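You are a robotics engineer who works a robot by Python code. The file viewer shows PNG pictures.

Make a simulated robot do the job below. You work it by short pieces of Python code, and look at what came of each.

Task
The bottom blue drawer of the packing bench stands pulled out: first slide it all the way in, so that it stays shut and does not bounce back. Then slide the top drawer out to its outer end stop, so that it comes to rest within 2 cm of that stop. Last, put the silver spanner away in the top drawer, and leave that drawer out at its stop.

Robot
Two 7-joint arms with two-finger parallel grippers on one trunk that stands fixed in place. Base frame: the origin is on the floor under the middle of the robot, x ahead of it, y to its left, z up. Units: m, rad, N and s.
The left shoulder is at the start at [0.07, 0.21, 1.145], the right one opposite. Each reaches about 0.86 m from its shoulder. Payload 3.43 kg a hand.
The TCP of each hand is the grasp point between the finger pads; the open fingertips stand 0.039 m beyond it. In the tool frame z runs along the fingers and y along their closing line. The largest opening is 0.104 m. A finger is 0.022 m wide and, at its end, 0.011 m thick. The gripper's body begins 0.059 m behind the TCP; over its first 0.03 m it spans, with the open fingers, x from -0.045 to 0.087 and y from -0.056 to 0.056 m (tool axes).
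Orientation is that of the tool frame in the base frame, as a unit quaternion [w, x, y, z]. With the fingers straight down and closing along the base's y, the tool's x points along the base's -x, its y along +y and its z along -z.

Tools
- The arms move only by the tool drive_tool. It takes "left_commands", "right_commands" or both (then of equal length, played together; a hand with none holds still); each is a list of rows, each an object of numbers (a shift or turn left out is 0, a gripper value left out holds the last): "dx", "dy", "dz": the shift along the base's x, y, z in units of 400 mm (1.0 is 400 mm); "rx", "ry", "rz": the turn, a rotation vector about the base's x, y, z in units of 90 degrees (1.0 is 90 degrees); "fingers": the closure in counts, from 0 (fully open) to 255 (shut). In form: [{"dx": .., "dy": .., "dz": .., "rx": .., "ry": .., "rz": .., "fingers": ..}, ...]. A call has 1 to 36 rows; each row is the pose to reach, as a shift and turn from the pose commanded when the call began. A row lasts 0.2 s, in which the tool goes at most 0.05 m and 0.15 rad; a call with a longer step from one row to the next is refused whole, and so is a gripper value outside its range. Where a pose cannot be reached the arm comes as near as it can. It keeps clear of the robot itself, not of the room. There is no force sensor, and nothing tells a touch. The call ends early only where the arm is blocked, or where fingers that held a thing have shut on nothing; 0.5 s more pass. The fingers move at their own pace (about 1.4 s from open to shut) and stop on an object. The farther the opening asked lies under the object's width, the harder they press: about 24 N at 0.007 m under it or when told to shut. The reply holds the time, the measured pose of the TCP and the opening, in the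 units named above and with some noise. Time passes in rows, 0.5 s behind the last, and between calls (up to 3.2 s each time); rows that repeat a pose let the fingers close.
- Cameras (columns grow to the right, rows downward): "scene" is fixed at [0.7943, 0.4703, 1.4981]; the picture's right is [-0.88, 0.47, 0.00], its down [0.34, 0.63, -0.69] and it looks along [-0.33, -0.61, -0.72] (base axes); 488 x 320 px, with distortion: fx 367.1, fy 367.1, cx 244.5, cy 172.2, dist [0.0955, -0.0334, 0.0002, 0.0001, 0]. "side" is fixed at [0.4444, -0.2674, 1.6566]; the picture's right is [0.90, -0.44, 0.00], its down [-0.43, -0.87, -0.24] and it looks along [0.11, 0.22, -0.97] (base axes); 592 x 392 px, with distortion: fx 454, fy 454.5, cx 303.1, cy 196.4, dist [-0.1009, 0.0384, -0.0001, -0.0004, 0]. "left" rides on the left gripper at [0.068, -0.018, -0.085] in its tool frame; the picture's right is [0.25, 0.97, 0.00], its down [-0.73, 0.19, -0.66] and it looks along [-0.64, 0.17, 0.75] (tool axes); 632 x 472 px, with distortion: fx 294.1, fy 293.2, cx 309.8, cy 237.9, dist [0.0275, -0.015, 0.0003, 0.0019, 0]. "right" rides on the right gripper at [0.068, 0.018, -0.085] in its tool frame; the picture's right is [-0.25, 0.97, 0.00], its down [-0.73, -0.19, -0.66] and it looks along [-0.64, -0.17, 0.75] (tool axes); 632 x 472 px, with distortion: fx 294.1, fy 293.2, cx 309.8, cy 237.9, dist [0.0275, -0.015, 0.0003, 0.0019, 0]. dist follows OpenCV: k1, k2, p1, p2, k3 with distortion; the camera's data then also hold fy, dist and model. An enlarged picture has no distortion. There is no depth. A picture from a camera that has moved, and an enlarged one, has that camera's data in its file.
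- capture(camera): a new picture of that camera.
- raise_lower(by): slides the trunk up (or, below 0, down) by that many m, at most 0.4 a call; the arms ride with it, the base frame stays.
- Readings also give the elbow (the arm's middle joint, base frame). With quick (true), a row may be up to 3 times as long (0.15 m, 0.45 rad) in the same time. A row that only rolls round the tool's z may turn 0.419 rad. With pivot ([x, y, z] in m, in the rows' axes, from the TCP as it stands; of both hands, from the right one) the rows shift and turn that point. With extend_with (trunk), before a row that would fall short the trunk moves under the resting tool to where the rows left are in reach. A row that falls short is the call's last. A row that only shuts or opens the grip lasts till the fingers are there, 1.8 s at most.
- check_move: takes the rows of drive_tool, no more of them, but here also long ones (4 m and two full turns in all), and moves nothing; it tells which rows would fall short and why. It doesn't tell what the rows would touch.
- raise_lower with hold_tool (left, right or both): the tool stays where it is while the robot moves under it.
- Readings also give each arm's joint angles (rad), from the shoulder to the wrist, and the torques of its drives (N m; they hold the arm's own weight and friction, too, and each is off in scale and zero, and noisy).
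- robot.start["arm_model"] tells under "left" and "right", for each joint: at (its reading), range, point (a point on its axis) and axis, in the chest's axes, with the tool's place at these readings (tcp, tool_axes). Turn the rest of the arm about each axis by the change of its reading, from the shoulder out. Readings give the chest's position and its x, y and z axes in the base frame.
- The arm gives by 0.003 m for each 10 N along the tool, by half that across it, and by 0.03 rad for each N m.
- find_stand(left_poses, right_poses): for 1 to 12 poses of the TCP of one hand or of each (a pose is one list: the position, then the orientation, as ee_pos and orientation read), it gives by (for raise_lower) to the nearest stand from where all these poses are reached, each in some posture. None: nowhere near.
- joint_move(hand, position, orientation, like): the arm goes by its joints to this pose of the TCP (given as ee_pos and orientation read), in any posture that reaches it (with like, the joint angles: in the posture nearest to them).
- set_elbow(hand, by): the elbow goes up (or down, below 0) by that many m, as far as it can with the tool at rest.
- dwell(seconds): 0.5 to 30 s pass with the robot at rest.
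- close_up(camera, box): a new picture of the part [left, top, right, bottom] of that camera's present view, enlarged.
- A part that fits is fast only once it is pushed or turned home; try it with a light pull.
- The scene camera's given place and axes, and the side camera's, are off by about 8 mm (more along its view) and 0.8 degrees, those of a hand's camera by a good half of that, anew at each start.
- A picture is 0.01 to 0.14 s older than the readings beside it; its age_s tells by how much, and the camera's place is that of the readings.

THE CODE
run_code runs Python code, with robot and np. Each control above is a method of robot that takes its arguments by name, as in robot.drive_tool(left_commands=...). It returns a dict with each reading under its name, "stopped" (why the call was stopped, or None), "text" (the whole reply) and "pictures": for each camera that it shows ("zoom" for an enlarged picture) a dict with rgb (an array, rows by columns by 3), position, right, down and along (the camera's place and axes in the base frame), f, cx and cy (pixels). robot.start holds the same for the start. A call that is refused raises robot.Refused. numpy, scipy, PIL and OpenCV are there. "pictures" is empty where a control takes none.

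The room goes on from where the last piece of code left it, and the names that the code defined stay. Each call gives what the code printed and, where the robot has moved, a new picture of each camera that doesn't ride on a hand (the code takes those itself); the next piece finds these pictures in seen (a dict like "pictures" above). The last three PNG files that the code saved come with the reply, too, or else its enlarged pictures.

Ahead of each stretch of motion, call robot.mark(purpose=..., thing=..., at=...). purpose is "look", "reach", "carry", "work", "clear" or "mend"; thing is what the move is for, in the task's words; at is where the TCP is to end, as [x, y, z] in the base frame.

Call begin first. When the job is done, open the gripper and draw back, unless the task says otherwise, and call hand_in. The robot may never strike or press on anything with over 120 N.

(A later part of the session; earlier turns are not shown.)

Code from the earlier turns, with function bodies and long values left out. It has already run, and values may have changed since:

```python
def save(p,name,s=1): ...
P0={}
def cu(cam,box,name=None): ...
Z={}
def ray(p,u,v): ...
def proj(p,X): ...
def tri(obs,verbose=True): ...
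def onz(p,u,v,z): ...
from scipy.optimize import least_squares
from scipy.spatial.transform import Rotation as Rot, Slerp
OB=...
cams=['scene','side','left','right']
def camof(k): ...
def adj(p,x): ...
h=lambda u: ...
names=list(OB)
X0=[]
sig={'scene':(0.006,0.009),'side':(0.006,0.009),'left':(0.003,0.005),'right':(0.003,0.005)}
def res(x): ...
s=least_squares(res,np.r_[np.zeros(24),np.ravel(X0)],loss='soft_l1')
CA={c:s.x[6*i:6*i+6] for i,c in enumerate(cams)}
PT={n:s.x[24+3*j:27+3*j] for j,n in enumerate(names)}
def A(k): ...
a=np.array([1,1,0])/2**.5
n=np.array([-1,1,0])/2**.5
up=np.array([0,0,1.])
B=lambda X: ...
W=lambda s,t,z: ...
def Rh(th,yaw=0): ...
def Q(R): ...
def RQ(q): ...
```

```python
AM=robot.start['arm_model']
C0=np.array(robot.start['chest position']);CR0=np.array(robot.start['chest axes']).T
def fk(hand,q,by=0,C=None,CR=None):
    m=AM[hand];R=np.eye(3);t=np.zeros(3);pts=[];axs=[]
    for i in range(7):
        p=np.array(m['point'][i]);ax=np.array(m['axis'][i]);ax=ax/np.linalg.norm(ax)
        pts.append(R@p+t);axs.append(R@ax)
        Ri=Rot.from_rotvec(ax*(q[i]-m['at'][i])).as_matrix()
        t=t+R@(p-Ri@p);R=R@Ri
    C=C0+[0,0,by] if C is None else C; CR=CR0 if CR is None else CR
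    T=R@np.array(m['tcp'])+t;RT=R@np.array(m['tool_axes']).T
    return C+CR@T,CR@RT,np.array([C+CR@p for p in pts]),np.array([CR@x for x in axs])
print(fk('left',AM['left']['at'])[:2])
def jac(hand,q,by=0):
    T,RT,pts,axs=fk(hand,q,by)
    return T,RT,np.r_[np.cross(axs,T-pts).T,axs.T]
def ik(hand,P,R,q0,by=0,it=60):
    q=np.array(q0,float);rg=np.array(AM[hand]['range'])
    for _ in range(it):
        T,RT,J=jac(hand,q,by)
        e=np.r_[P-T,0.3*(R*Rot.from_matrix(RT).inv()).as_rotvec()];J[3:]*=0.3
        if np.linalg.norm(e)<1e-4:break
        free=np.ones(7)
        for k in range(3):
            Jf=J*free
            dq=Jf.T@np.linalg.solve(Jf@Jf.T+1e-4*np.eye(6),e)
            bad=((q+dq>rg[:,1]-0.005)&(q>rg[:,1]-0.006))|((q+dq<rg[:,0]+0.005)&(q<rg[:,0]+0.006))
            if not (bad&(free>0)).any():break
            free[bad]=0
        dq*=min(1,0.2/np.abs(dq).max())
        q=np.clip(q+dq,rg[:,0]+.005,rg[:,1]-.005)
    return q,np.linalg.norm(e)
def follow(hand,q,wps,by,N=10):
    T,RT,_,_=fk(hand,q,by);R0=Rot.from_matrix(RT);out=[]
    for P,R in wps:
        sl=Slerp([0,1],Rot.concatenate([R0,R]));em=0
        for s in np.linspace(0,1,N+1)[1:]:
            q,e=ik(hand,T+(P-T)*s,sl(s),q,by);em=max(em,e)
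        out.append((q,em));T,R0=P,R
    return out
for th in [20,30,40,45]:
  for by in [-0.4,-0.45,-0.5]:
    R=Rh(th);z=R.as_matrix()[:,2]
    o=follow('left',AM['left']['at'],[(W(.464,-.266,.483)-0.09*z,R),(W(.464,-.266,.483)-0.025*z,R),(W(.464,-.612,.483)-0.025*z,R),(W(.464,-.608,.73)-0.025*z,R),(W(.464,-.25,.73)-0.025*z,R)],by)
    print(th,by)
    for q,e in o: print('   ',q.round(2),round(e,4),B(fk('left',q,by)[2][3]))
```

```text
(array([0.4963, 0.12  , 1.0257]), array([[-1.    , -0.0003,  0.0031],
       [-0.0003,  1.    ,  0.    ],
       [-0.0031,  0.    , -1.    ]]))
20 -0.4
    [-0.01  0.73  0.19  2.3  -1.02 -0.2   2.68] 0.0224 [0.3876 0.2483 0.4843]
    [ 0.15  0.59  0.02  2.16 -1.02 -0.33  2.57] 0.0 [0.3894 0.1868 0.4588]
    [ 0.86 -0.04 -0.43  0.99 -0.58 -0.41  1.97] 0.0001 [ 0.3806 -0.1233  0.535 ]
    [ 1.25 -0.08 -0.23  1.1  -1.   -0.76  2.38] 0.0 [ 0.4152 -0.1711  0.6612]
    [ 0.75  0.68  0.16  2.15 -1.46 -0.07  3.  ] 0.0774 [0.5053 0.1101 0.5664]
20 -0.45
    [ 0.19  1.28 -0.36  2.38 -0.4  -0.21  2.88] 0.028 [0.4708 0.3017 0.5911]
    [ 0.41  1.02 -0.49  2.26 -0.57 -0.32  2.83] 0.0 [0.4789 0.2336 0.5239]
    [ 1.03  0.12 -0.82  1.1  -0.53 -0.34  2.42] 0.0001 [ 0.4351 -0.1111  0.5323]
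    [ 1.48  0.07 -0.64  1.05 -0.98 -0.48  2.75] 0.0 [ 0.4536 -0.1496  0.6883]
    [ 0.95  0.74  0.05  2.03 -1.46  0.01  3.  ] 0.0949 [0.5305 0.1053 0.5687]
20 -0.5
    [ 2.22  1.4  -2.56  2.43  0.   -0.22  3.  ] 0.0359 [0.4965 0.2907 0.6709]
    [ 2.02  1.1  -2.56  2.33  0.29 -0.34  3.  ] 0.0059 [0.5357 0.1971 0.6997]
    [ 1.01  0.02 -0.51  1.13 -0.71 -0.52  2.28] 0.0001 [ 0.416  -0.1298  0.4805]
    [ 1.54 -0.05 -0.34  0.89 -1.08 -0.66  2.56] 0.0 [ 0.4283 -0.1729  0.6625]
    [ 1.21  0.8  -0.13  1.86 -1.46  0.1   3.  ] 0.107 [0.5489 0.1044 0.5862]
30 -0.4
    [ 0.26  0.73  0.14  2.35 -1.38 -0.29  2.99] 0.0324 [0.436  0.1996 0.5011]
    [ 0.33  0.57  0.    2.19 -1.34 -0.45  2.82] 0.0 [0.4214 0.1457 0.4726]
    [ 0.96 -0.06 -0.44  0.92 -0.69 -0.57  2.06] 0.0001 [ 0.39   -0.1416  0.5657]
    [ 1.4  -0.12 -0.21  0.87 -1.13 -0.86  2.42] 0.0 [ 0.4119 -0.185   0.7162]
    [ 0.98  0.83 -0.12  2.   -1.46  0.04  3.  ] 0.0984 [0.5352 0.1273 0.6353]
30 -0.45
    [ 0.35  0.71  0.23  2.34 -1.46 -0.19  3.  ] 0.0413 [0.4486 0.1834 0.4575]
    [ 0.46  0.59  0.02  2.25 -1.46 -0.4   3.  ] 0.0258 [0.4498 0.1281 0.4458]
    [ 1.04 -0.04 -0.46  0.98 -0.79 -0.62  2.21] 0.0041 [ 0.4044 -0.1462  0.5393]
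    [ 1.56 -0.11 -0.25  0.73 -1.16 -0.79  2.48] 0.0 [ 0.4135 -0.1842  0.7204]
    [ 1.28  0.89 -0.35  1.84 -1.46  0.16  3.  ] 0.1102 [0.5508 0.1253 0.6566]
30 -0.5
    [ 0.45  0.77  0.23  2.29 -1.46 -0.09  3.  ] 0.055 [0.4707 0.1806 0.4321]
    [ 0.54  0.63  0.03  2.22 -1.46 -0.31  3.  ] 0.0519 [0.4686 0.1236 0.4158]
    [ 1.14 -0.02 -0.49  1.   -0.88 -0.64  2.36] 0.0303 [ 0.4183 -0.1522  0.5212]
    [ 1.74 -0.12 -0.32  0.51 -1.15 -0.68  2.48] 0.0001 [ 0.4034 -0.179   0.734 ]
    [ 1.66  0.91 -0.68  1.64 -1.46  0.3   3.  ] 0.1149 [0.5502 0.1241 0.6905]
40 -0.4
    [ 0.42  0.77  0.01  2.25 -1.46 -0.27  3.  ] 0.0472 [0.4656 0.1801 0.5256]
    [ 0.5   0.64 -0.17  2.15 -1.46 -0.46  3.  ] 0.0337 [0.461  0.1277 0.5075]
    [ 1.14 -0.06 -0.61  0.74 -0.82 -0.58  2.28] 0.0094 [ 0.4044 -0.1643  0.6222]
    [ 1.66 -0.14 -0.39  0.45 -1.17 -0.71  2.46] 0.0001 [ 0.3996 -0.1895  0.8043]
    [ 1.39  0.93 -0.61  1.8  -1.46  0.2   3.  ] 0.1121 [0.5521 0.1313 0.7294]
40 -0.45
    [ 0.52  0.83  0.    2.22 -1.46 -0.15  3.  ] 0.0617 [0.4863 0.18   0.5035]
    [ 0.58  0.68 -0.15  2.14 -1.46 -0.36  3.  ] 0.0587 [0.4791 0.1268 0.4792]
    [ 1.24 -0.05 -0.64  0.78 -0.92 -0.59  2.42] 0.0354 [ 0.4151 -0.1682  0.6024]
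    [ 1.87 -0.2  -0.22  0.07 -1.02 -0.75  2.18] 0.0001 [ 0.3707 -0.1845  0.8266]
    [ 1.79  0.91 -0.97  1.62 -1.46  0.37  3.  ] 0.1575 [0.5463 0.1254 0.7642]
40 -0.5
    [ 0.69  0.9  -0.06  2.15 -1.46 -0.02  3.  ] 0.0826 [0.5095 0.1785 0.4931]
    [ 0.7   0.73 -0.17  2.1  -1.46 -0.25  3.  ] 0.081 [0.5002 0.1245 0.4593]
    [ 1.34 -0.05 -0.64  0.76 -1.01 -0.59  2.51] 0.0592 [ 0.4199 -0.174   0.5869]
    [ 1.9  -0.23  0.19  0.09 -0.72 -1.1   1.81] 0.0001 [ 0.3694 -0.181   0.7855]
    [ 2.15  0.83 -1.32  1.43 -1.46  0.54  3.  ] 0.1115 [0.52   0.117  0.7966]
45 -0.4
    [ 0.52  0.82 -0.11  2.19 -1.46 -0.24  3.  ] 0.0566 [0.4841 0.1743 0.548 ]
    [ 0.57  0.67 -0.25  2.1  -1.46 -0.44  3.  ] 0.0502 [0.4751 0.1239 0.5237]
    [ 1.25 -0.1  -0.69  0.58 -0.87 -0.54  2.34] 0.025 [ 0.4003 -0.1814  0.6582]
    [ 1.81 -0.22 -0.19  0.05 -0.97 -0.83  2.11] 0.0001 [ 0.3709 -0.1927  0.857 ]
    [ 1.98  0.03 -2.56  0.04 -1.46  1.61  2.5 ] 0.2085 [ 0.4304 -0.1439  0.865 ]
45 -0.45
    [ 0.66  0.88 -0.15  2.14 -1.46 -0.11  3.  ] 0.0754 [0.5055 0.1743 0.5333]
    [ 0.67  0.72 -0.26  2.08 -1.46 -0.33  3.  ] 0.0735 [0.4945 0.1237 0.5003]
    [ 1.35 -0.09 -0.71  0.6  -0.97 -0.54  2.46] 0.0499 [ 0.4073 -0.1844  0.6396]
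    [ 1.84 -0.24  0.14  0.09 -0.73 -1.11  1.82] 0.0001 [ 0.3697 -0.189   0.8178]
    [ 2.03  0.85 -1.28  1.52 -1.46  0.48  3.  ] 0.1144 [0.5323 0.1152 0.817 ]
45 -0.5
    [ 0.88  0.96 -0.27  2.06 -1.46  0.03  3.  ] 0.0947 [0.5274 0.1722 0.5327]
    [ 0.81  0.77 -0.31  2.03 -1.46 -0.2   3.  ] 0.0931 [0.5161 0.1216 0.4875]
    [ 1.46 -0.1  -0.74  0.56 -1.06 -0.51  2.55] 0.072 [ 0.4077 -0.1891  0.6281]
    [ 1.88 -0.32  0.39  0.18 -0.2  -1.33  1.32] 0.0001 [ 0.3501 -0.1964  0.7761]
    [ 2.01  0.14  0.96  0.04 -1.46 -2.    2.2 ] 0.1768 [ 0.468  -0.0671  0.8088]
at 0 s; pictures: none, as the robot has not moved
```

```python
import copy,time
def rodr(ax,t):
    K=np.array([[0,-ax[2],ax[1]],[ax[2],0,-ax[0]],[-ax[1],ax[0],0]]);return np.eye(3)+np.sin(t)*K+(1-np.cos(t))*K@K
AMn={hh:{k:np.array(v,float) for k,v in AM[hh].items()} for hh in AM}
for hh in AMn: AMn[hh]['axis']/=np.linalg.norm(AMn[hh]['axis'],axis=1)[:,None]
def fk(hand,q,by=0,C=None,CR=None):
    m=AMn[hand];R=np.eye(3);t=np.zeros(3);pts=np.zeros((7,3));axs=np.zeros((7,3))
    for i in range(7):
        p=m['point'][i];ax=m['axis'][i]
        pts[i]=R@p+t;axs[i]=R@ax
        Ri=rodr(ax,q[i]-m['at'][i])
        t=t+R@(p-Ri@p);R=R@Ri
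    C=C0+[0,0,by] if C is None else C; CR=CR0 if CR is None else CR
    return C+CR@(R@m['tcp']+t),CR@R@m['tool_axes'].T,C+pts@CR.T,axs@CR.T
def best(hand,P,R,by,q0,w7=0):
    rg=AMn[hand]['range'].copy()
    if not w7: rg[6]=[-9,9]
    Rm=R.as_matrix()
    def f(q):
        T,RT,pts,_=fk(hand,q,by)
        m=np.minimum(q-rg[:,0],rg[:,1]-q)
        return np.r_[(T-P)*300,(RT-Rm).ravel()*60,np.maximum(0,0.5-m),0.02*(q-q0)]
    s=least_squares(f,q0)
    q=s.x;T,RT,pts,_=fk(hand,q,by)
    return q,np.linalg.norm(T-P),np.minimum(q-rg[:,0],rg[:,1]-q).min(),pts
q0=np.array([1.5,0.5,-1.5,1.7,-0.8,0,2.9])
t0=time.time()
for th in [15,30,45]:
  R=Rh(th);z=R.as_matrix()[:,2]
  for zz,bys,t1 in [(.483,[-.35,-.4,-.5],-.266),(.73,[-.1,-.2,-.3,-.4],-.25)]:
   for by in bys:
    print(th,zz,by)
    for P in [W(.464,t1,zz)-0.07*z,W(.464,-.612,zz)-0.025*z]:
        q,e,m,pts=best('left',P,R,by,q0)
        print('    ',q.round(2),round(e,4),round(m,2),B(pts[3]))
print(time.time()-t0)
```

```text
15 0.483 -0.35
     [ 1.12  1.2  -2.07  2.12  0.52 -0.09  2.57] 0.0 0.4 [0.5186 0.2312 0.7163]
     [ 1.07  0.14 -1.42  0.9  -0.02  0.    2.7 ] 0.0 0.54 [ 0.4342 -0.1092  0.6285]
15 0.483 -0.4
     [ 1.27  1.28 -2.07  2.23  0.4  -0.15  2.64] 0.0 0.28 [0.5163 0.2491 0.6941]
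     [ 1.14  0.2  -1.42  1.05 -0.08 -0.1   2.76] 0.0 0.6 [ 0.4561 -0.1015  0.6034]
15 0.483 -0.5
     [ 1.24  1.41 -1.58  2.39 -0.02 -0.23  2.91] 0.0 0.12 [0.4996 0.2854 0.618 ]
     [ 1.3   0.26 -1.38  1.22 -0.24 -0.21  2.9 ] 0.0 0.66 [ 0.4826 -0.0975  0.5593]
15 0.73 -0.1
     [ 1.1   1.24 -2.07  2.12  0.53 -0.05  2.55] 0.0 0.39 [0.5133 0.2444 0.9684]
     [ 1.06  0.14 -1.42  0.89 -0.01  0.01  2.7 ] 0.0 0.54 [ 0.4326 -0.1099  0.8771]
15 0.73 -0.2
     [ 1.07  1.41 -1.64  2.34  0.17 -0.16  2.72] 0.0 0.18 [0.4946 0.2903 0.9022]
     [ 1.22  0.24 -1.4   1.15 -0.15 -0.16  2.82] 0.0 0.64 [ 0.471  -0.0982  0.8288]
15 0.73 -0.3
     [ 1.62  1.49 -1.76  2.45 -0.15 -0.19  3.08] 0.0 0.07 [0.487  0.3061 0.8427]
     [ 1.39  0.27 -1.35  1.25 -0.33 -0.24  2.97] 0.0 0.67 [ 0.4889 -0.0987  0.7878]
15 0.73 -0.4
     [ 2.37  1.45 -2.07  2.45 -0.43 -0.08  3.46] 0.0 0.07 [0.4856 0.3045 0.7848]
     [ 1.57  0.26 -1.3   1.24 -0.51 -0.22  3.11] 0.0 0.66 [ 0.4902 -0.1051  0.7528]
30 0.483 -0.35
     [ 0.15  0.82 -0.12  2.22 -0.97 -0.35  2.72] 0.0 0.3 [0.4261 0.233  0.5578]
     [ 1.23  0.11 -1.5   0.89 -0.33 -0.1   2.88] 0.0 0.51 [ 0.4426 -0.1333  0.6804]
30 0.483 -0.4
     [ 0.96  1.28 -1.26  2.31 -0.37 -0.33  2.96] 0.0 0.2 [0.5112 0.2538 0.6791]
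     [ 1.31  0.15 -1.47  0.99 -0.41 -0.15  2.94] 0.0 0.55 [ 0.458  -0.1287  0.6581]
30 0.483 -0.5
     [ 2.01  1.29 -2.07  2.4  -0.42 -0.24  3.32] 0.0 0.11 [0.5175 0.2499 0.6864]
     [ 1.48  0.18 -1.42  1.09 -0.59 -0.18  3.08] 0.0 0.58 [ 0.4718 -0.1278  0.6185]
30 0.73 -0.1
     [ 0.08  0.83 -0.06  2.23 -0.97 -0.32  2.7 ] 0.0 0.28 [0.417  0.2483 0.8084]
     [ 1.23  0.11 -1.5   0.88 -0.32 -0.09  2.87] 0.0 0.51 [ 0.4415 -0.1338  0.9288]
30 0.73 -0.2
     [ 1.79  1.34 -2.07  2.39 -0.27 -0.28  3.11] 0.0 0.12 [0.5133 0.2634 0.9553]
     [ 1.39  0.17 -1.45  1.06 -0.5  -0.17  3.01] 0.0 0.57 [ 0.467  -0.1272  0.8857]
30 0.73 -0.3
     [ 2.23  1.33 -2.07  2.43 -0.56 -0.13  3.46] 0.0 0.08 [0.5048 0.2699 0.9019]
     [ 1.56  0.18 -1.4   1.09 -0.67 -0.16  3.13] 0.0 0.58 [ 0.4716 -0.1296  0.849 ]
30 0.73 -0.4
     [ 2.25  1.28 -1.65  2.35 -0.85  0.11  3.69] 0.0 0.17 [0.5055 0.2585 0.8266]
     [ 1.76  0.13 -1.38  0.98 -0.81 -0.05  3.21] 0.0 0.53 [ 0.4563 -0.1362  0.8174]
45 0.483 -0.35
     [ 0.89  1.06 -0.94  2.24 -0.97 -0.39  3.2 ] 0.0 0.27 [0.5231 0.1928 0.6856]
     [ 1.44 -0.07 -1.78  0.63 -0.55  0.11  3.15] 0.0 0.34 [ 0.4068 -0.1854  0.7427]
45 0.483 -0.4
     [ 1.23  1.11 -1.19  2.3  -0.97 -0.31  3.38] 0.0 0.22 [0.5387 0.1883 0.6953]
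     [ 1.52 -0.03 -1.71  0.72 -0.65  0.07  3.17] 0.0 0.37 [ 0.4196 -0.1796  0.7227]
45 0.483 -0.5
     [ 1.86  1.11 -1.57  2.33 -0.97 -0.09  3.63] 0.0 0.19 [0.5383 0.1882 0.699 ]
     [ 1.72 -0.02 -1.77  0.78 -0.73  0.17  3.33] 0.0 0.38 [ 0.4206 -0.1756  0.6933]
45 0.73 -0.1
     [ 0.8   1.09 -0.86  2.27 -0.97 -0.38  3.17] 0.0 0.25 [0.5162 0.2103 0.9321]
     [ 1.43 -0.07 -1.79  0.62 -0.55  0.11  3.16] 0.0 0.33 [ 0.4057 -0.1859  0.991 ]
45 0.73 -0.2
     [ 2.05  1.14 -2.07  2.36 -0.66 -0.2   3.49] 0.0 0.16 [0.5309 0.2053 1.0127]
     [ 1.61 -0.01 -1.72  0.77 -0.7   0.1   3.23] 0.0 0.39 [ 0.4238 -0.177   0.9546]
45 0.73 -0.3
     [ 2.13  1.13 -1.71  2.33 -0.97  0.06  3.69] 0.0 0.19 [0.5243 0.2085 0.9361]
     [ 1.83 -0.04 -1.87  0.77 -0.72  0.29  3.43] 0.0 0.36 [ 0.4111 -0.1748  0.9287]
45 0.73 -0.4
     [ 2.48  1.04 -1.83  2.18 -0.99  0.32  3.76] 0.0 0.33 [0.4971 0.2119 0.902 ]
     [ 2.02 -0.13 -2.1   0.61 -0.65  0.61  3.6 ] 0.0 0.27 [ 0.3724 -0.1796  0.8846]
1.3196425437927246
at 0 s; pictures: none, as the robot has not moved
```

```python
print('wall',B(onz(adj(P0['side'],CA['side']),340,75,0)),B(onz(adj(P0['side'],CA['side']),140,17,0)))
CMD={hh:[np.array(robot.start[hh+'_ee_pos']),RQ([0,0,1,0])] for hh in ['left','right']}
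def cnt(w): return float(np.clip(round(255*(1-w/0.104)),0,255))
def rows(hand,poses,base=None):
    P0_,R0_=CMD[hand] if base is None else base;out=[]
    for P,R,f in poses:
        d=(P-P0_)/0.4;r=(R*R0_.inv()).as_rotvec()/(np.pi/2)
        row=dict(dx=d[0],dy=d[1],dz=d[2],rx=r[0],ry=r[1],rz=r[2])
        if f is not None: row['fingers']=f
        out.append({k:round(float(v),5) for k,v in row.items()})
    return out
def steps(hand,poses,base=None):
    P,R=CMD[hand] if base is None else base;o=[]
    for p,r,f in poses:
        o.append((np.linalg.norm(p-P),(r*R.inv()).magnitude()));P,R=p,r
    return np.array(o)
def prof(N,ra=0.25,rb=0.25):
    t=(np.arange(N*20)+.5)/(N*20);v=np.minimum(1,np.minimum(t/max(ra,1e-6),(1-t)/max(rb,1e-6)))
    s=np.cumsum(v);return (s/s[-1])[19::20]
def bez(pts,s):
    pts=np.array(pts,float);u=np.linspace(0,1,400);cur=[]
    for t in u:
        p=pts
        while len(p)>1:p=p[:-1]*(1-t)+p[1:]*t
        cur.append(p[0])
    cur=np.array(cur);L=np.r_[0,np.cumsum(np.linalg.norm(np.diff(cur,axis=0),axis=1))]
    return np.stack([np.interp(np.array(s)*L[-1],L,cur[:,i]) for i in range(3)],1)
def path(hand,pts,R1,N,f=None,ra=.25,rb=.25,rend=1.0,base=None):
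    P,R=CMD[hand] if base is None else base;s=prof(N,ra,rb);ps=bez([P]+list(pts),s)
    sl=Slerp([0,1],Rot.concatenate([R,R1]))
    return [(p,sl(min(1,x/rend)),f) for p,x in zip(ps,s)]
LAST=robot.start
def show(r):
    global LAST;LAST=r
    print(r['text'])
def go(hand,poses,**kw):
    r=robot.drive_tool(**{hand+'_commands':rows(hand,poses)},**kw)
    CMD[hand]=[poses[-1][0].copy(),poses[-1][1]]
    show(r);print('stopped:',r['stopped'],'err(a,n,z)',B(np.array(r[hand+'_ee_pos'])-CMD[hand][0]),(RQ(r[hand+'_orientation'])*CMD[hand][1].inv()).as_rotvec())
    return r
RH=Rh(15);zH=RH.as_matrix()[:,2]
for by in [-.31,-.34,-.37]:
    off=np.array([0,0,-by])
    pre=W(.464,-.267,.483)-0.085*zH+off
    ps=path('left',[pre+[-0.01,0.01,0.09],pre],RH,14,f=cnt(.05))
    print(steps('left',ps).max(0))
    ps2=ps+[(W(.464,t,.483)-0.03*zH+off,RH,None) for t in np.linspace(-.267,-.62,10)]+[(W(.464,t,.483)-0.03*zH+off,RH,None) for t in np.linspace(-.58,-.19,10)]
    print(by,robot.check_move(left_commands=rows('left',ps2))['text'])
```

```text
wall [ 1.0479 -0.343   0.    ] [ 1.0505  0.557  -0.    ]
[0.0222 0.1425]
-0.31 left hand would fall short: row 4, 5, 6, 7, 8, 9 (row 4: joint 5, 7 at its end (1 is at the shoulder); short by 0.016 m and 0.105 rad; another posture of the arm reaches the last pose; with extend_with the robot looks for a place from which the rows are in reach)
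[0.0198 0.1425]
-0.34 left hand would fall short: row 4, 5, 6, 7, 8, 9, 10 (row 4: joint 5, 7 at its end (1 is at the shoulder); short by 0.015 m and 0.105 rad; another posture of the arm reaches the last pose; with extend_with the robot looks for a place from which the rows are in reach)
[0.0176 0.1425]
-0.37 left hand would fall short: row 4, 5, 6, 7, 8, 9, 10, 11, 12 (row 4: joint 5, 7 at its end (1 is at the shoulder); short by 0.013 m and 0.105 rad; another posture of the arm reaches the last pose; with extend_with the robot looks for a place from which the rows are in reach)
at 0 s; pictures: scene, side
```

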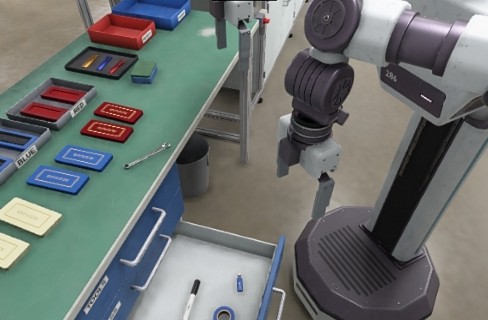

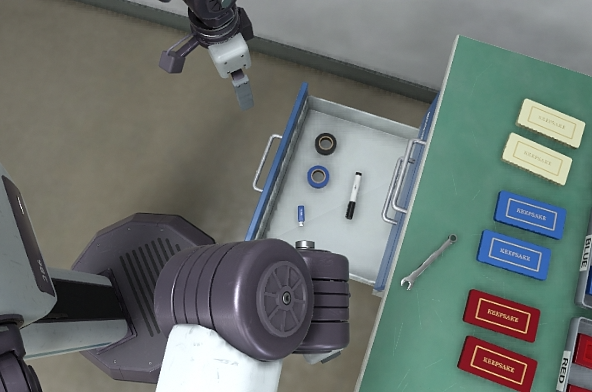

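```python
def jpath(hand,qa,P,R,by,N,f,qseed,base=None):
    qb,e,m,_=best(hand,P,R,by,qseed,w7=1)
    Pc,Rc=CMD[hand] if base is None else base
    T0,RT0,_,_=fk(hand,qa,by);T1,RT1,_,_=fk(hand,qb,by)
    out=[]
    for s in prof(N,.2,.25):
        T,RT,_,_=fk(hand,qa+(qb-qa)*s,by)
        c=(Rc*Rot.from_matrix(RT0).inv()).as_rotvec()*(1-s)+(R*Rot.from_matrix(RT1).inv()).as_rotvec()*s
        out.append((T+(Pc-T0)*(1-s)+(P-T1)*s,Rot.from_rotvec(c)*Rot.from_matrix(RT),f))
    return out,qb
qa=AMn['left']['at']
for by in [-.33,-.35]:
    off=np.array([0,0,-by])
    pre=W(.464,-.267,.483)-0.085*zH+off
    ps,qb=jpath('left',qa,pre,RH,0,15,cnt(.05),np.array([1.1,1.2,-1.8,2.1,.3,0,2.6]))
    print(qb,steps('left',ps).max(0))
    print(np.array([B(p[0]+0.045*p[1].as_matrix()[:,2]-off) for p in ps]))
    ps2=ps+[(W(.464,t,.483)-0.03*zH+off,RH,None) for t in np.linspace(-.267,-.63,10)]+[(W(.464,t,.483)-0.03*zH+off,RH,None) for t in np.linspace(-.58,-.17,10)]
    print(by,robot.check_move(left_commands=rows('left',ps2))['text'])
```

```text
[ 0.7172  1.2382 -1.5973  2.0908  0.3754 -0.0306  2.5123] [0.036  0.1691]
[[ 0.4351 -0.2723  0.6405]
 [ 0.425  -0.2812  0.6195]
 [ 0.4071 -0.2943  0.5892]
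 [ 0.3859 -0.3071  0.5604]
 [ 0.3678 -0.3171  0.5395]
 [ 0.3552 -0.3241  0.5252]
 [ 0.3497 -0.3275  0.5159]
 [ 0.3521 -0.3268  0.5098]
 [ 0.3623 -0.321   0.5056]
 [ 0.3797 -0.3092  0.5021]
 [ 0.4029 -0.2908  0.4988]
 [ 0.4282 -0.2675  0.496 ]
 [ 0.4478 -0.247   0.4943]
 [ 0.4599 -0.2332  0.4935]
 [ 0.464  -0.2284  0.4934]]
-0.33 every row is in reach
[ 0.492   1.2587 -1.2507  2.1433  0.2266 -0.0547  2.5167] [0.0369 0.1811]
[[ 0.434  -0.2725  0.6202]
 [ 0.4208 -0.2818  0.5989]
 [ 0.398  -0.2953  0.5691]
 [ 0.3725 -0.3086  0.5425]
 [ 0.3521 -0.319   0.5249]
 [ 0.3395 -0.3262  0.5141]
 [ 0.3359 -0.3296  0.5079]
 [ 0.3416 -0.3284  0.5043]
 [ 0.3557 -0.3217  0.5016]
 [ 0.3767 -0.3087  0.499 ]
 [ 0.4025 -0.2892  0.4964]
 [ 0.4288 -0.2657  0.4943]
 [ 0.4484 -0.2458  0.4934]
 [ 0.4601 -0.2328  0.4933]
 [ 0.464  -0.2284  0.4934]]
-0.35 every row is in reach
at 0 s; pictures: scene, side
```

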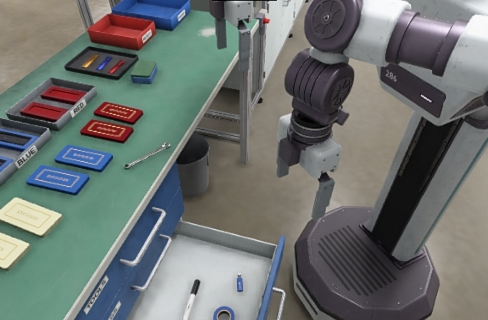

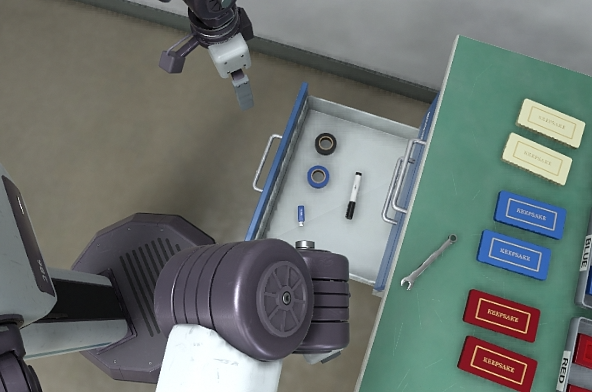

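```python
by=-.33;off=np.array([0,0,-by])
pre=W(.464,-.267,.483)-0.085*zH+off
N=18
pj,qb=jpath('left',qa,pre,RH,0,N,cnt(.05),np.array([1.1,1.2,-1.8,2.1,.3,0,2.6]))
pb=path('left',[pre+[0.0,0.0,0.06]],RH,N,f=cnt(.05),ra=.2)
ps=[(b[0],j[1],b[2]) for b,j in zip(pb,pj)]
print(steps('left',ps).max(0))
print(np.array([B(p[0]+0.045*p[1].as_matrix()[:,2]-off) for p in ps]))
ps2=ps+[(W(.464,t,.483)-0.03*zH+off,RH,None) for t in np.linspace(-.267,-.63,9)]+[(W(.464,t,.483)-0.03*zH+off,RH,None) for t in np.linspace(-.58,-.17,9)]
print(by,robot.check_move(left_commands=rows('left',ps2))['text'])
PS1=ps
```

```text
[0.0111 0.1396]
[[ 0.4377 -0.2688  0.6466]
 [ 0.4362 -0.2677  0.6429]
 [ 0.4338 -0.2659  0.6371]
 [ 0.4307 -0.2635  0.6299]
 [ 0.4281 -0.2612  0.6231]
 [ 0.4263 -0.259   0.6169]
 [ 0.4256 -0.257   0.6111]
 [ 0.426  -0.255   0.6057]
 [ 0.4276 -0.2529  0.6002]
 [ 0.4304 -0.2507  0.5946]
 [ 0.4343 -0.2482  0.5887]
 [ 0.4393 -0.2452  0.5823]
 [ 0.4451 -0.2417  0.5753]
 [ 0.4514 -0.2376  0.568 ]
 [ 0.4568 -0.2339  0.5618]
 [ 0.4608 -0.2309  0.5572]
 [ 0.4632 -0.229   0.5543]
 [ 0.464  -0.2284  0.5534]]
-0.33 every row is in reach
at 0 s; pictures: scene, side
```

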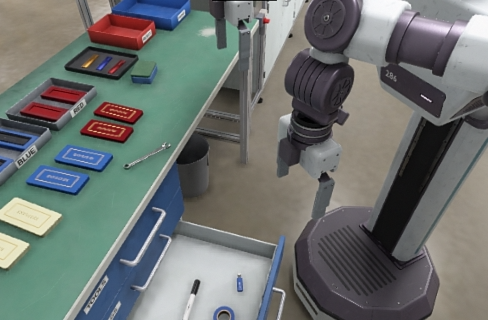

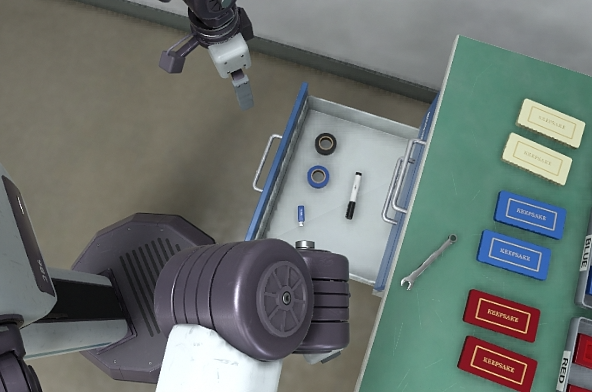

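```python
pb=path('left',[pre+[0.0,0.0,0.08],pre],RH,N,f=cnt(.05),ra=.2)
ps=[(b[0],j[1],b[2]) for b,j in zip(pb,pj)]
ps2=ps+[(W(.464,t,.483)-0.03*zH+off,RH,None) for t in np.linspace(-.267,-.63,9)]+[(W(.464,t,.483)-0.03*zH+off,RH,None) for t in np.linspace(-.58,-.17,9)]
t=robot.check_move(left_commands=rows('left',ps2))['text'];print(t)
print(np.array([B(p[0]+0.045*p[1].as_matrix()[:,2]-off) for p in ps]))
if 'every row is in reach' in t:
    robot.mark(purpose='reach',thing='bottom blue drawer',at=list(map(float,pre-off)))
    r=robot.raise_lower(by=-0.33);show(r)
    for hh in CMD: CMD[hh][0]=CMD[hh][0]-off
    PS1=[(p-off,R,f) for p,R,f in ps]
```

```text
every row is in reach
[[ 0.4378 -0.2684  0.6463]
 [ 0.4367 -0.266   0.6415]
 [ 0.4349 -0.2622  0.6338]
 [ 0.4326 -0.2572  0.6238]
 [ 0.4308 -0.2525  0.6138]
 [ 0.4296 -0.2482  0.6043]
 [ 0.4294 -0.2444  0.5949]
 [ 0.4302 -0.2411  0.5856]
 [ 0.4321 -0.2382  0.576 ]
 [ 0.435  -0.2357  0.5659]
 [ 0.4388 -0.2335  0.5552]
 [ 0.4434 -0.2317  0.5437]
 [ 0.4486 -0.2302  0.5314]
 [ 0.454  -0.2291  0.5185]
 [ 0.4584 -0.2286  0.5078]
 [ 0.4616 -0.2284  0.4998]
 [ 0.4634 -0.2284  0.495 ]
 [ 0.464  -0.2284  0.4934]]
time_s: 4.5
left_ee_pos: [0.5001, 0.1192, 0.6931]
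left_orientation: [-0.002, 0.0, 1.0, 0.001]
left_gripper_width: 0.1039
left_joint angles: [2.07, 0.387, -1.805, 1.731, -1.463, 0.445, 2.883]
left_joint torques: [18.64, -0.24, 8.71, -2.45, 0.1, 0.02, 0.09]
left_elbow: [0.3737, 0.3173, 0.9725]
right_ee_pos: [0.444, -0.2591, 0.769]
right_orientation: [0.0, 0.0, 1.0, 0.001]
right_gripper_width: 0.1039
right_joint angles: [2.463, 0.698, -2.077, 1.929, -1.461, 0.648, 2.663]
right_joint torques: [13.94, -5.05, 4.96, -4.38, 0.3, 0.02, 0.04]
right_elbow: [0.2653, -0.4178, 1.0266]
trunk travel left (down, up): [-0.31, 0.63]
chest position: [0.0045, -0.0008, 0.8156]
chest axes: [[1.0, 0.0, -0.004], [0.0, 1.0, 0.0006], [0.004, -0.0006, 1.0]]
at 4 s; pictures: scene, side
```

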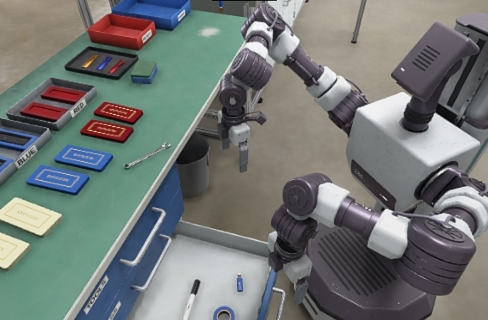

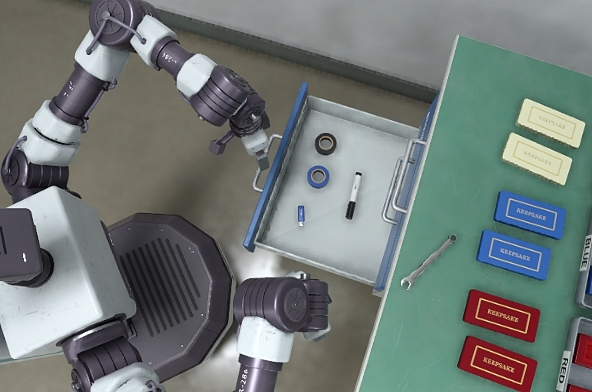

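```python
cap=lambda c: robot.capture(camera=c)['pictures'][c]
L1=cap('left');R1=cap('right')
robot.mark(purpose='reach',thing='bottom blue drawer',at=list(map(float,PS1[-1][0])))
r=go('left',PS1)
L2=cap('left')
save(L1,'a.png',2);save(L2,'b.png',2)
Z['side4']=cu('side',[205,110,315,210]);save(Z['side4'],'c.png',2)
```

```text
time_s: 9.2
left_ee_pos: [0.4584, 0.1982, 0.5048]
left_orientation: [0.232, -0.303, 0.733, -0.564]
left_gripper_width: 0.0501
left_joint angles: [0.84, 1.241, -1.758, 2.101, 0.433, -0.035, 2.522]
left_joint torques: [9.47, 8.19, 8.01, 4.77, 1.71, 0.62, 0.05]
left_elbow: [0.1736, 0.5371, 0.7162]
right_ee_pos: [0.4443, -0.2593, 0.7682]
right_orientation: [0.0, 0.0, 1.0, 0.0]
right_gripper_width: 0.1039
right_joint angles: [2.459, 0.696, -2.079, 1.925, -1.459, 0.646, 2.662]
right_joint torques: [14.59, -5.55, 5.32, -4.34, 0.14, 0.1, 0.03]
right_elbow: [0.2657, -0.4164, 1.0313]
left joints allow a turn about the tool's z of: [5.585, -0.349]
trunk travel left (down, up): [-0.31, 0.63]
chest position: [0.0017, 0.0007, 0.8149]
chest axes: [[1.0, 0.0, -0.003], [0.0, 1.0, -0.0005], [0.003, 0.0005, 1.0]]
stopped: None err(a,n,z) [ 0.0003  0.0009 -0.0002] [-0.0026 -0.0002 -0.0027]
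at 9 s; pictures: scene, side, a.png, b.png, c.png
```

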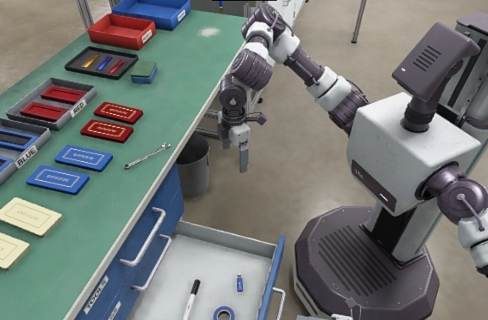

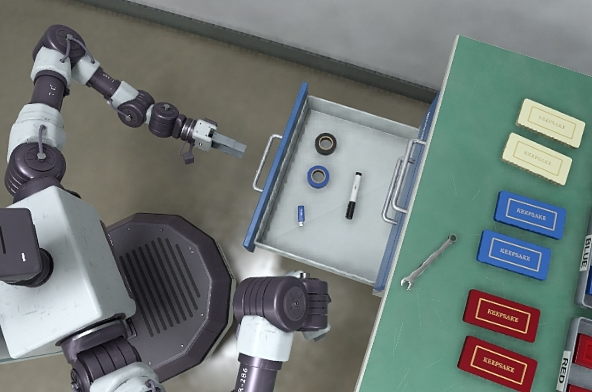

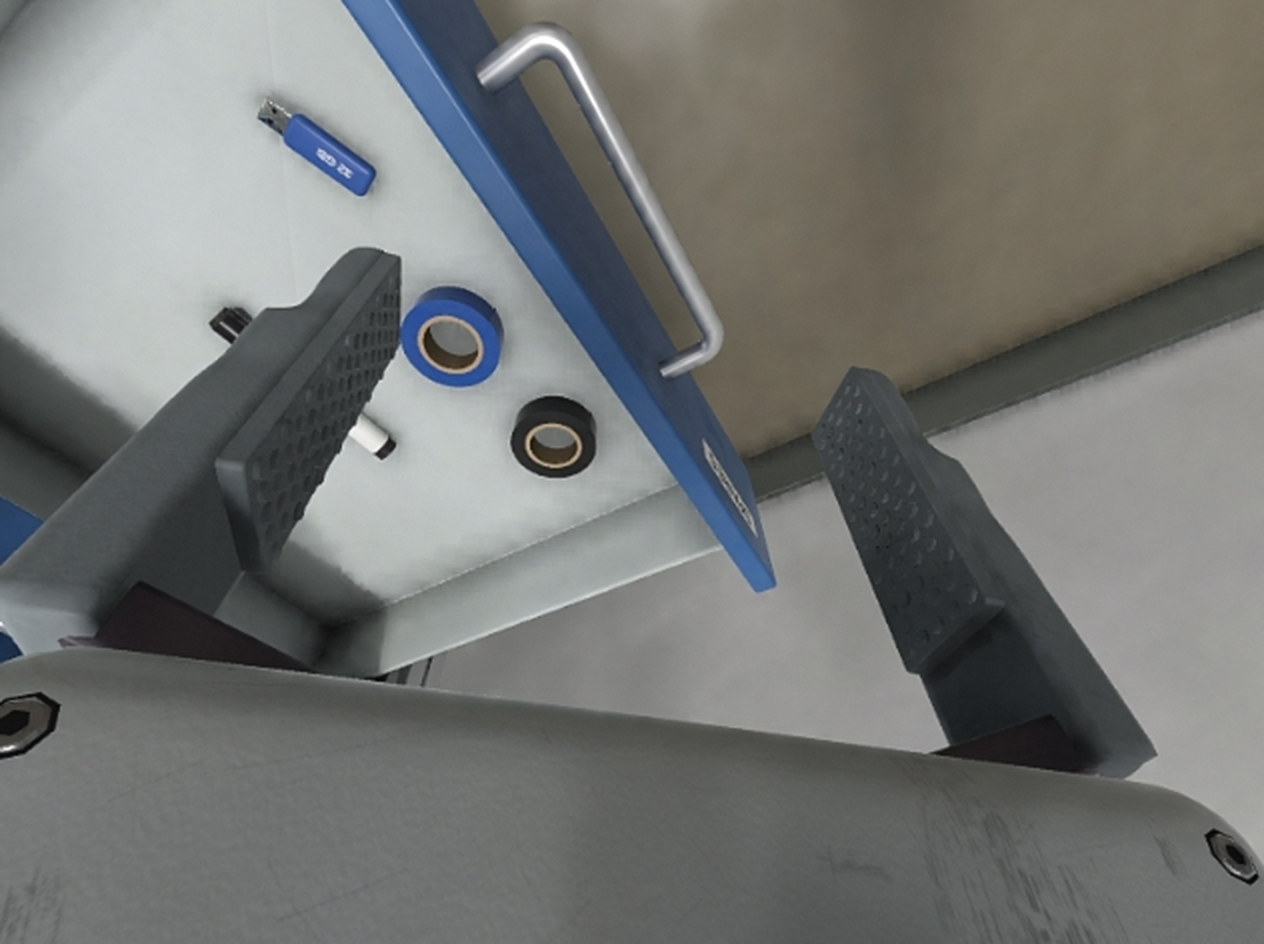

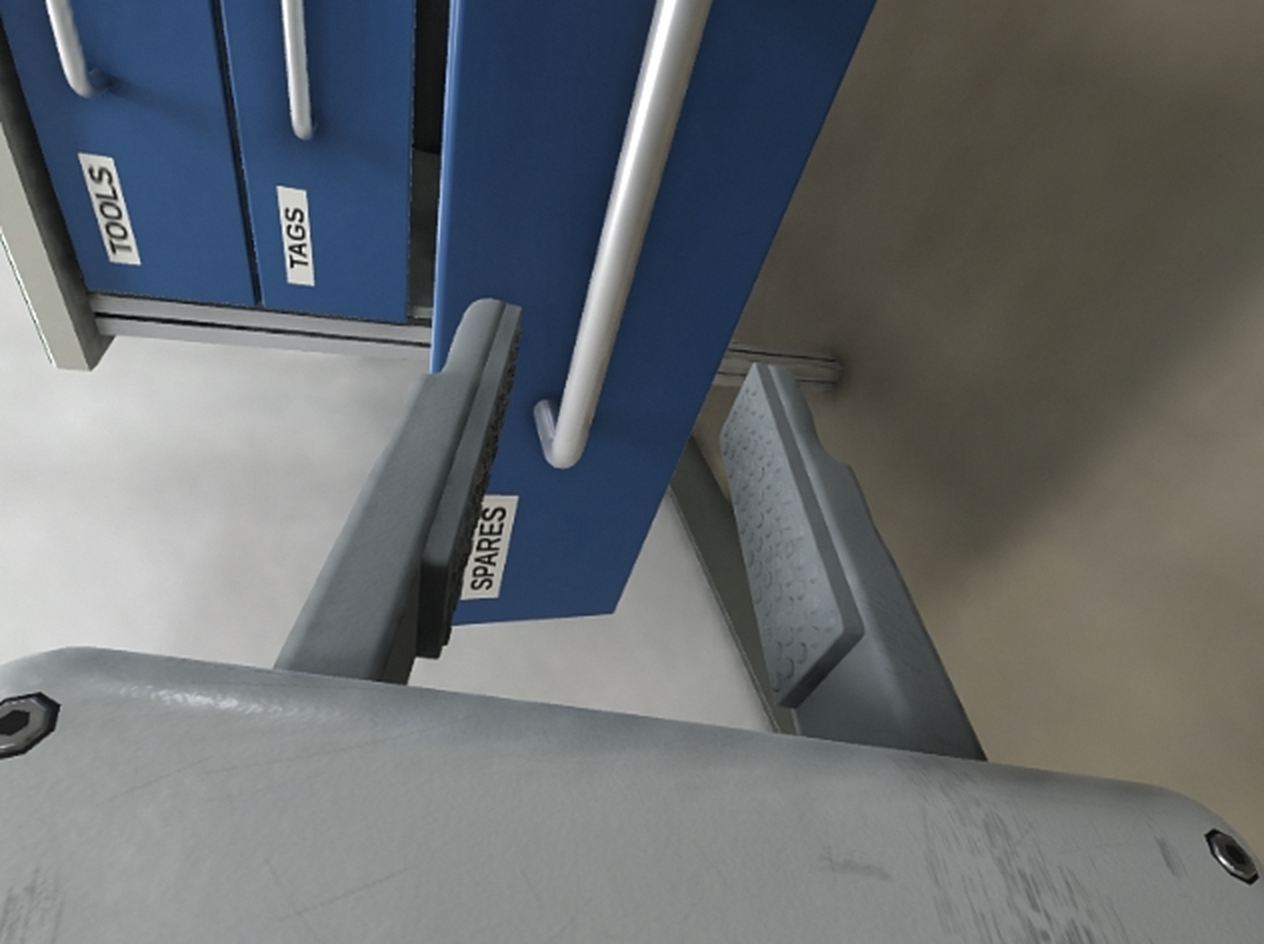

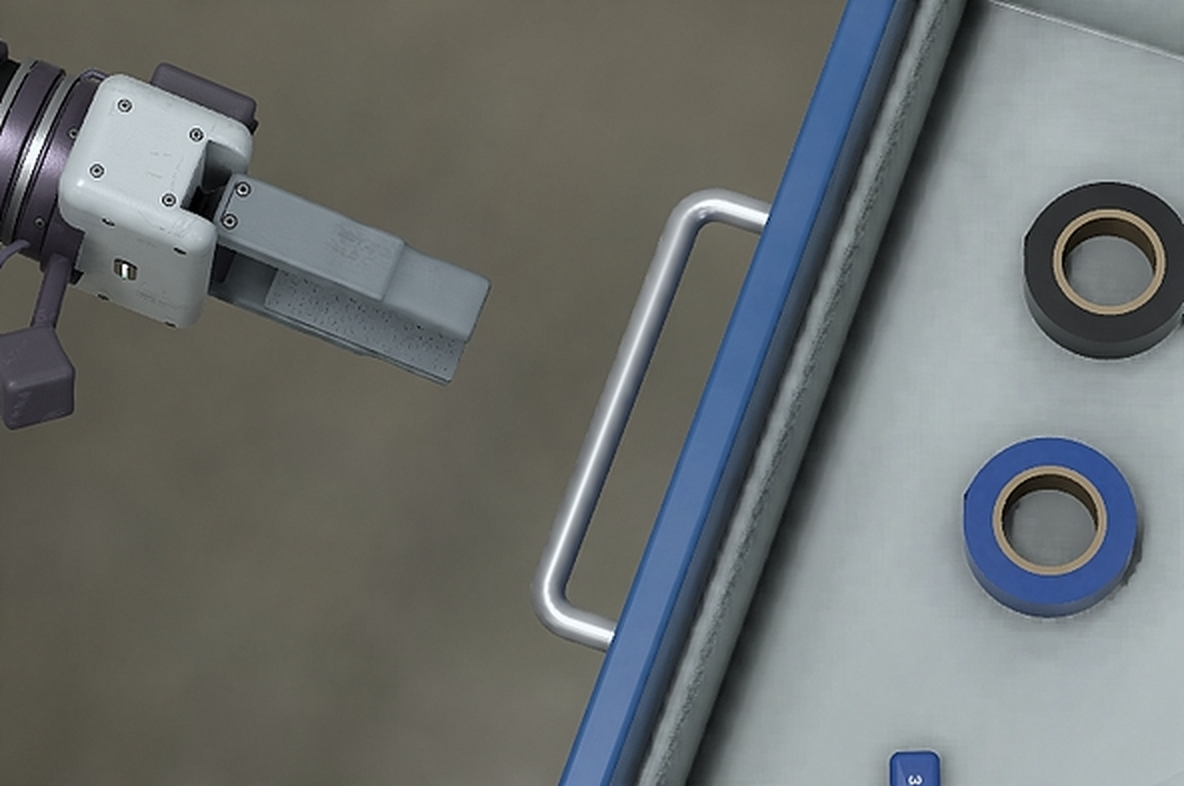

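```python
def toolcam(p,r,hand):
    R=RQ(r[hand+'_orientation']).as_matrix();q=dict(p);q['position']=R.T@(p['position']-np.array(r[hand+'_ee_pos']))
    for k in ['right','down','along']:q[k]=R.T@p[k]
    return q
TL=toolcam(L2,LAST,'left');print({k:TL[k] for k in ['position','right','down','along']})
def onax(p,u,v,i,val):
    o,d=ray(p,h(u),h(v));return o+d*(val-o[i])/d[i]
for u,v,x in [(401,257,.011),(851,367,.011),(812,433,-.011),(521,306,.011),(755,363,.011),(720,432,-.011),(843,627,.011),(778,703,-.011)]:
    print(onax(TL,u,v,0,x))
# bar: plane from each view
def plane(p,uv1,uv2):
    o,d1=ray(p,h(uv1[0]),h(uv1[1]));o,d2=ray(p,h(uv2[0]),h(uv2[1]));m=np.cross(d1,d2);m/=np.linalg.norm(m);return m,m@o
pl=[plane(L1,(587,94),(693,290)),plane(L2,(684,0),(574,440)),plane(A('side4'),(675,245),(557,565))]
for aa in [.42,.464,.52]:
    for ij in [(0,1),(1,2)]:
        print(ij,B(np.linalg.solve([pl[ij[0]][0],pl[ij[1]][0],a],[pl[ij[0]][1],pl[ij[1]][1],aa])))
X,e=tri([(L1,h(664),h(370)),(L2,h(545),h(410))]);print('foot',B(X),e)
X,e=tri([(L2,h(84),h(87)),(A('side2'),h(1082),h(313)),(A('right1'),h(676),h(772))]);print('tcB',B(X),e)
Rm=RQ(LAST['left_orientation']).as_matrix();T=np.array(LAST['left_ee_pos'])
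print(proj(A('side4'),[T+Rm@[x,-.036,.035] for x in (-.011,.011)])*2)
```

```text
{'position': array([ 0.0682, -0.0201, -0.0847]), 'right': array([ 0.2565,  0.9665, -0.0013]), 'down': array([-0.729 ,  0.1925, -0.6569]), 'along': array([-0.6348,  0.1694,  0.754 ])}
[ 0.011  -0.0527  0.04  ]
[0.011  0.053  0.0406]
[-0.011   0.0546  0.0429]
[ 0.011  -0.0261  0.0312]
[0.011  0.0263 0.0309]
[-0.011  0.027  0.034]
[ 0.011   0.0259 -0.0384]
[-0.011   0.0268 -0.0378]
(0, 1) [ 0.42   -0.2661  0.4875]
(1, 2) [ 0.42   -0.2678  0.4869]
(0, 1) [ 0.464  -0.2655  0.487 ]
(1, 2) [ 0.464  -0.2675  0.4863]
(0, 1) [ 0.52   -0.2647  0.4864]
(1, 2) [ 0.52   -0.267   0.4855]
foot [ 0.5384 -0.2994  0.489 ] [0.0011, 0.0011]
tcB [ 0.538  -0.6093  0.7305] [0.0003, 0.0004, 0.0004]
[[504.3394 290.2011]
 [481.5072 348.7769]]
at 9 s; pictures: none, as the robot has not moved
```

```python
G=W(.464,-.2665,.4858)-0.009*zH
robot.mark(purpose='reach',thing='bottom blue drawer',at=list(map(float,G)))
ps=path('left',[G],RH,6,f=cnt(.035),ra=.25,rb=.5)+[(G,RH,255.)]
r=go('left',ps)
L3=cap('left');save(L3,'a.png',2)
Z['side5']=cu('side',[205,110,315,210]);save(Z['side5'],'c.png',2)
```

```text
time_s: 11.3
left_ee_pos: [0.5107, 0.144, 0.491]
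left_orientation: [0.231, -0.303, 0.732, -0.565]
left_gripper_width: 0.0119
left_joint angles: [0.871, 1.037, -1.702, 1.97, 0.379, -0.127, 2.566]
left_joint torques: [10.84, 6.82, 6.89, 4.09, 0.91, 0.36, 0.08]
left_elbow: [0.2266, 0.5021, 0.679]
right_ee_pos: [0.4442, -0.2597, 0.7681]
right_orientation: [0.0, 0.0, 1.0, 0.001]
right_gripper_width: 0.1039
right_joint angles: [2.459, 0.696, -2.079, 1.925, -1.459, 0.646, 2.663]
right_joint torques: [14.71, -5.71, 5.21, -4.22, 0.23, 0.14, 0.0]
right_elbow: [0.2657, -0.4164, 1.0313]
left joints allow a turn about the tool's z of: [5.585, -0.349]
trunk travel left (down, up): [-0.31, 0.63]
chest position: [0.0018, 0.0004, 0.8149]
chest axes: [[1.0, -0.0001, -0.003], [0.0001, 1.0, -0.0002], [0.003, 0.0002, 1.0]]
stopped: None err(a,n,z) [-0.0011 -0.0015  0.0029] [-0.0058  0.0002 -0.0037]
at 11 s; pictures: scene, side, a.png, c.png
```

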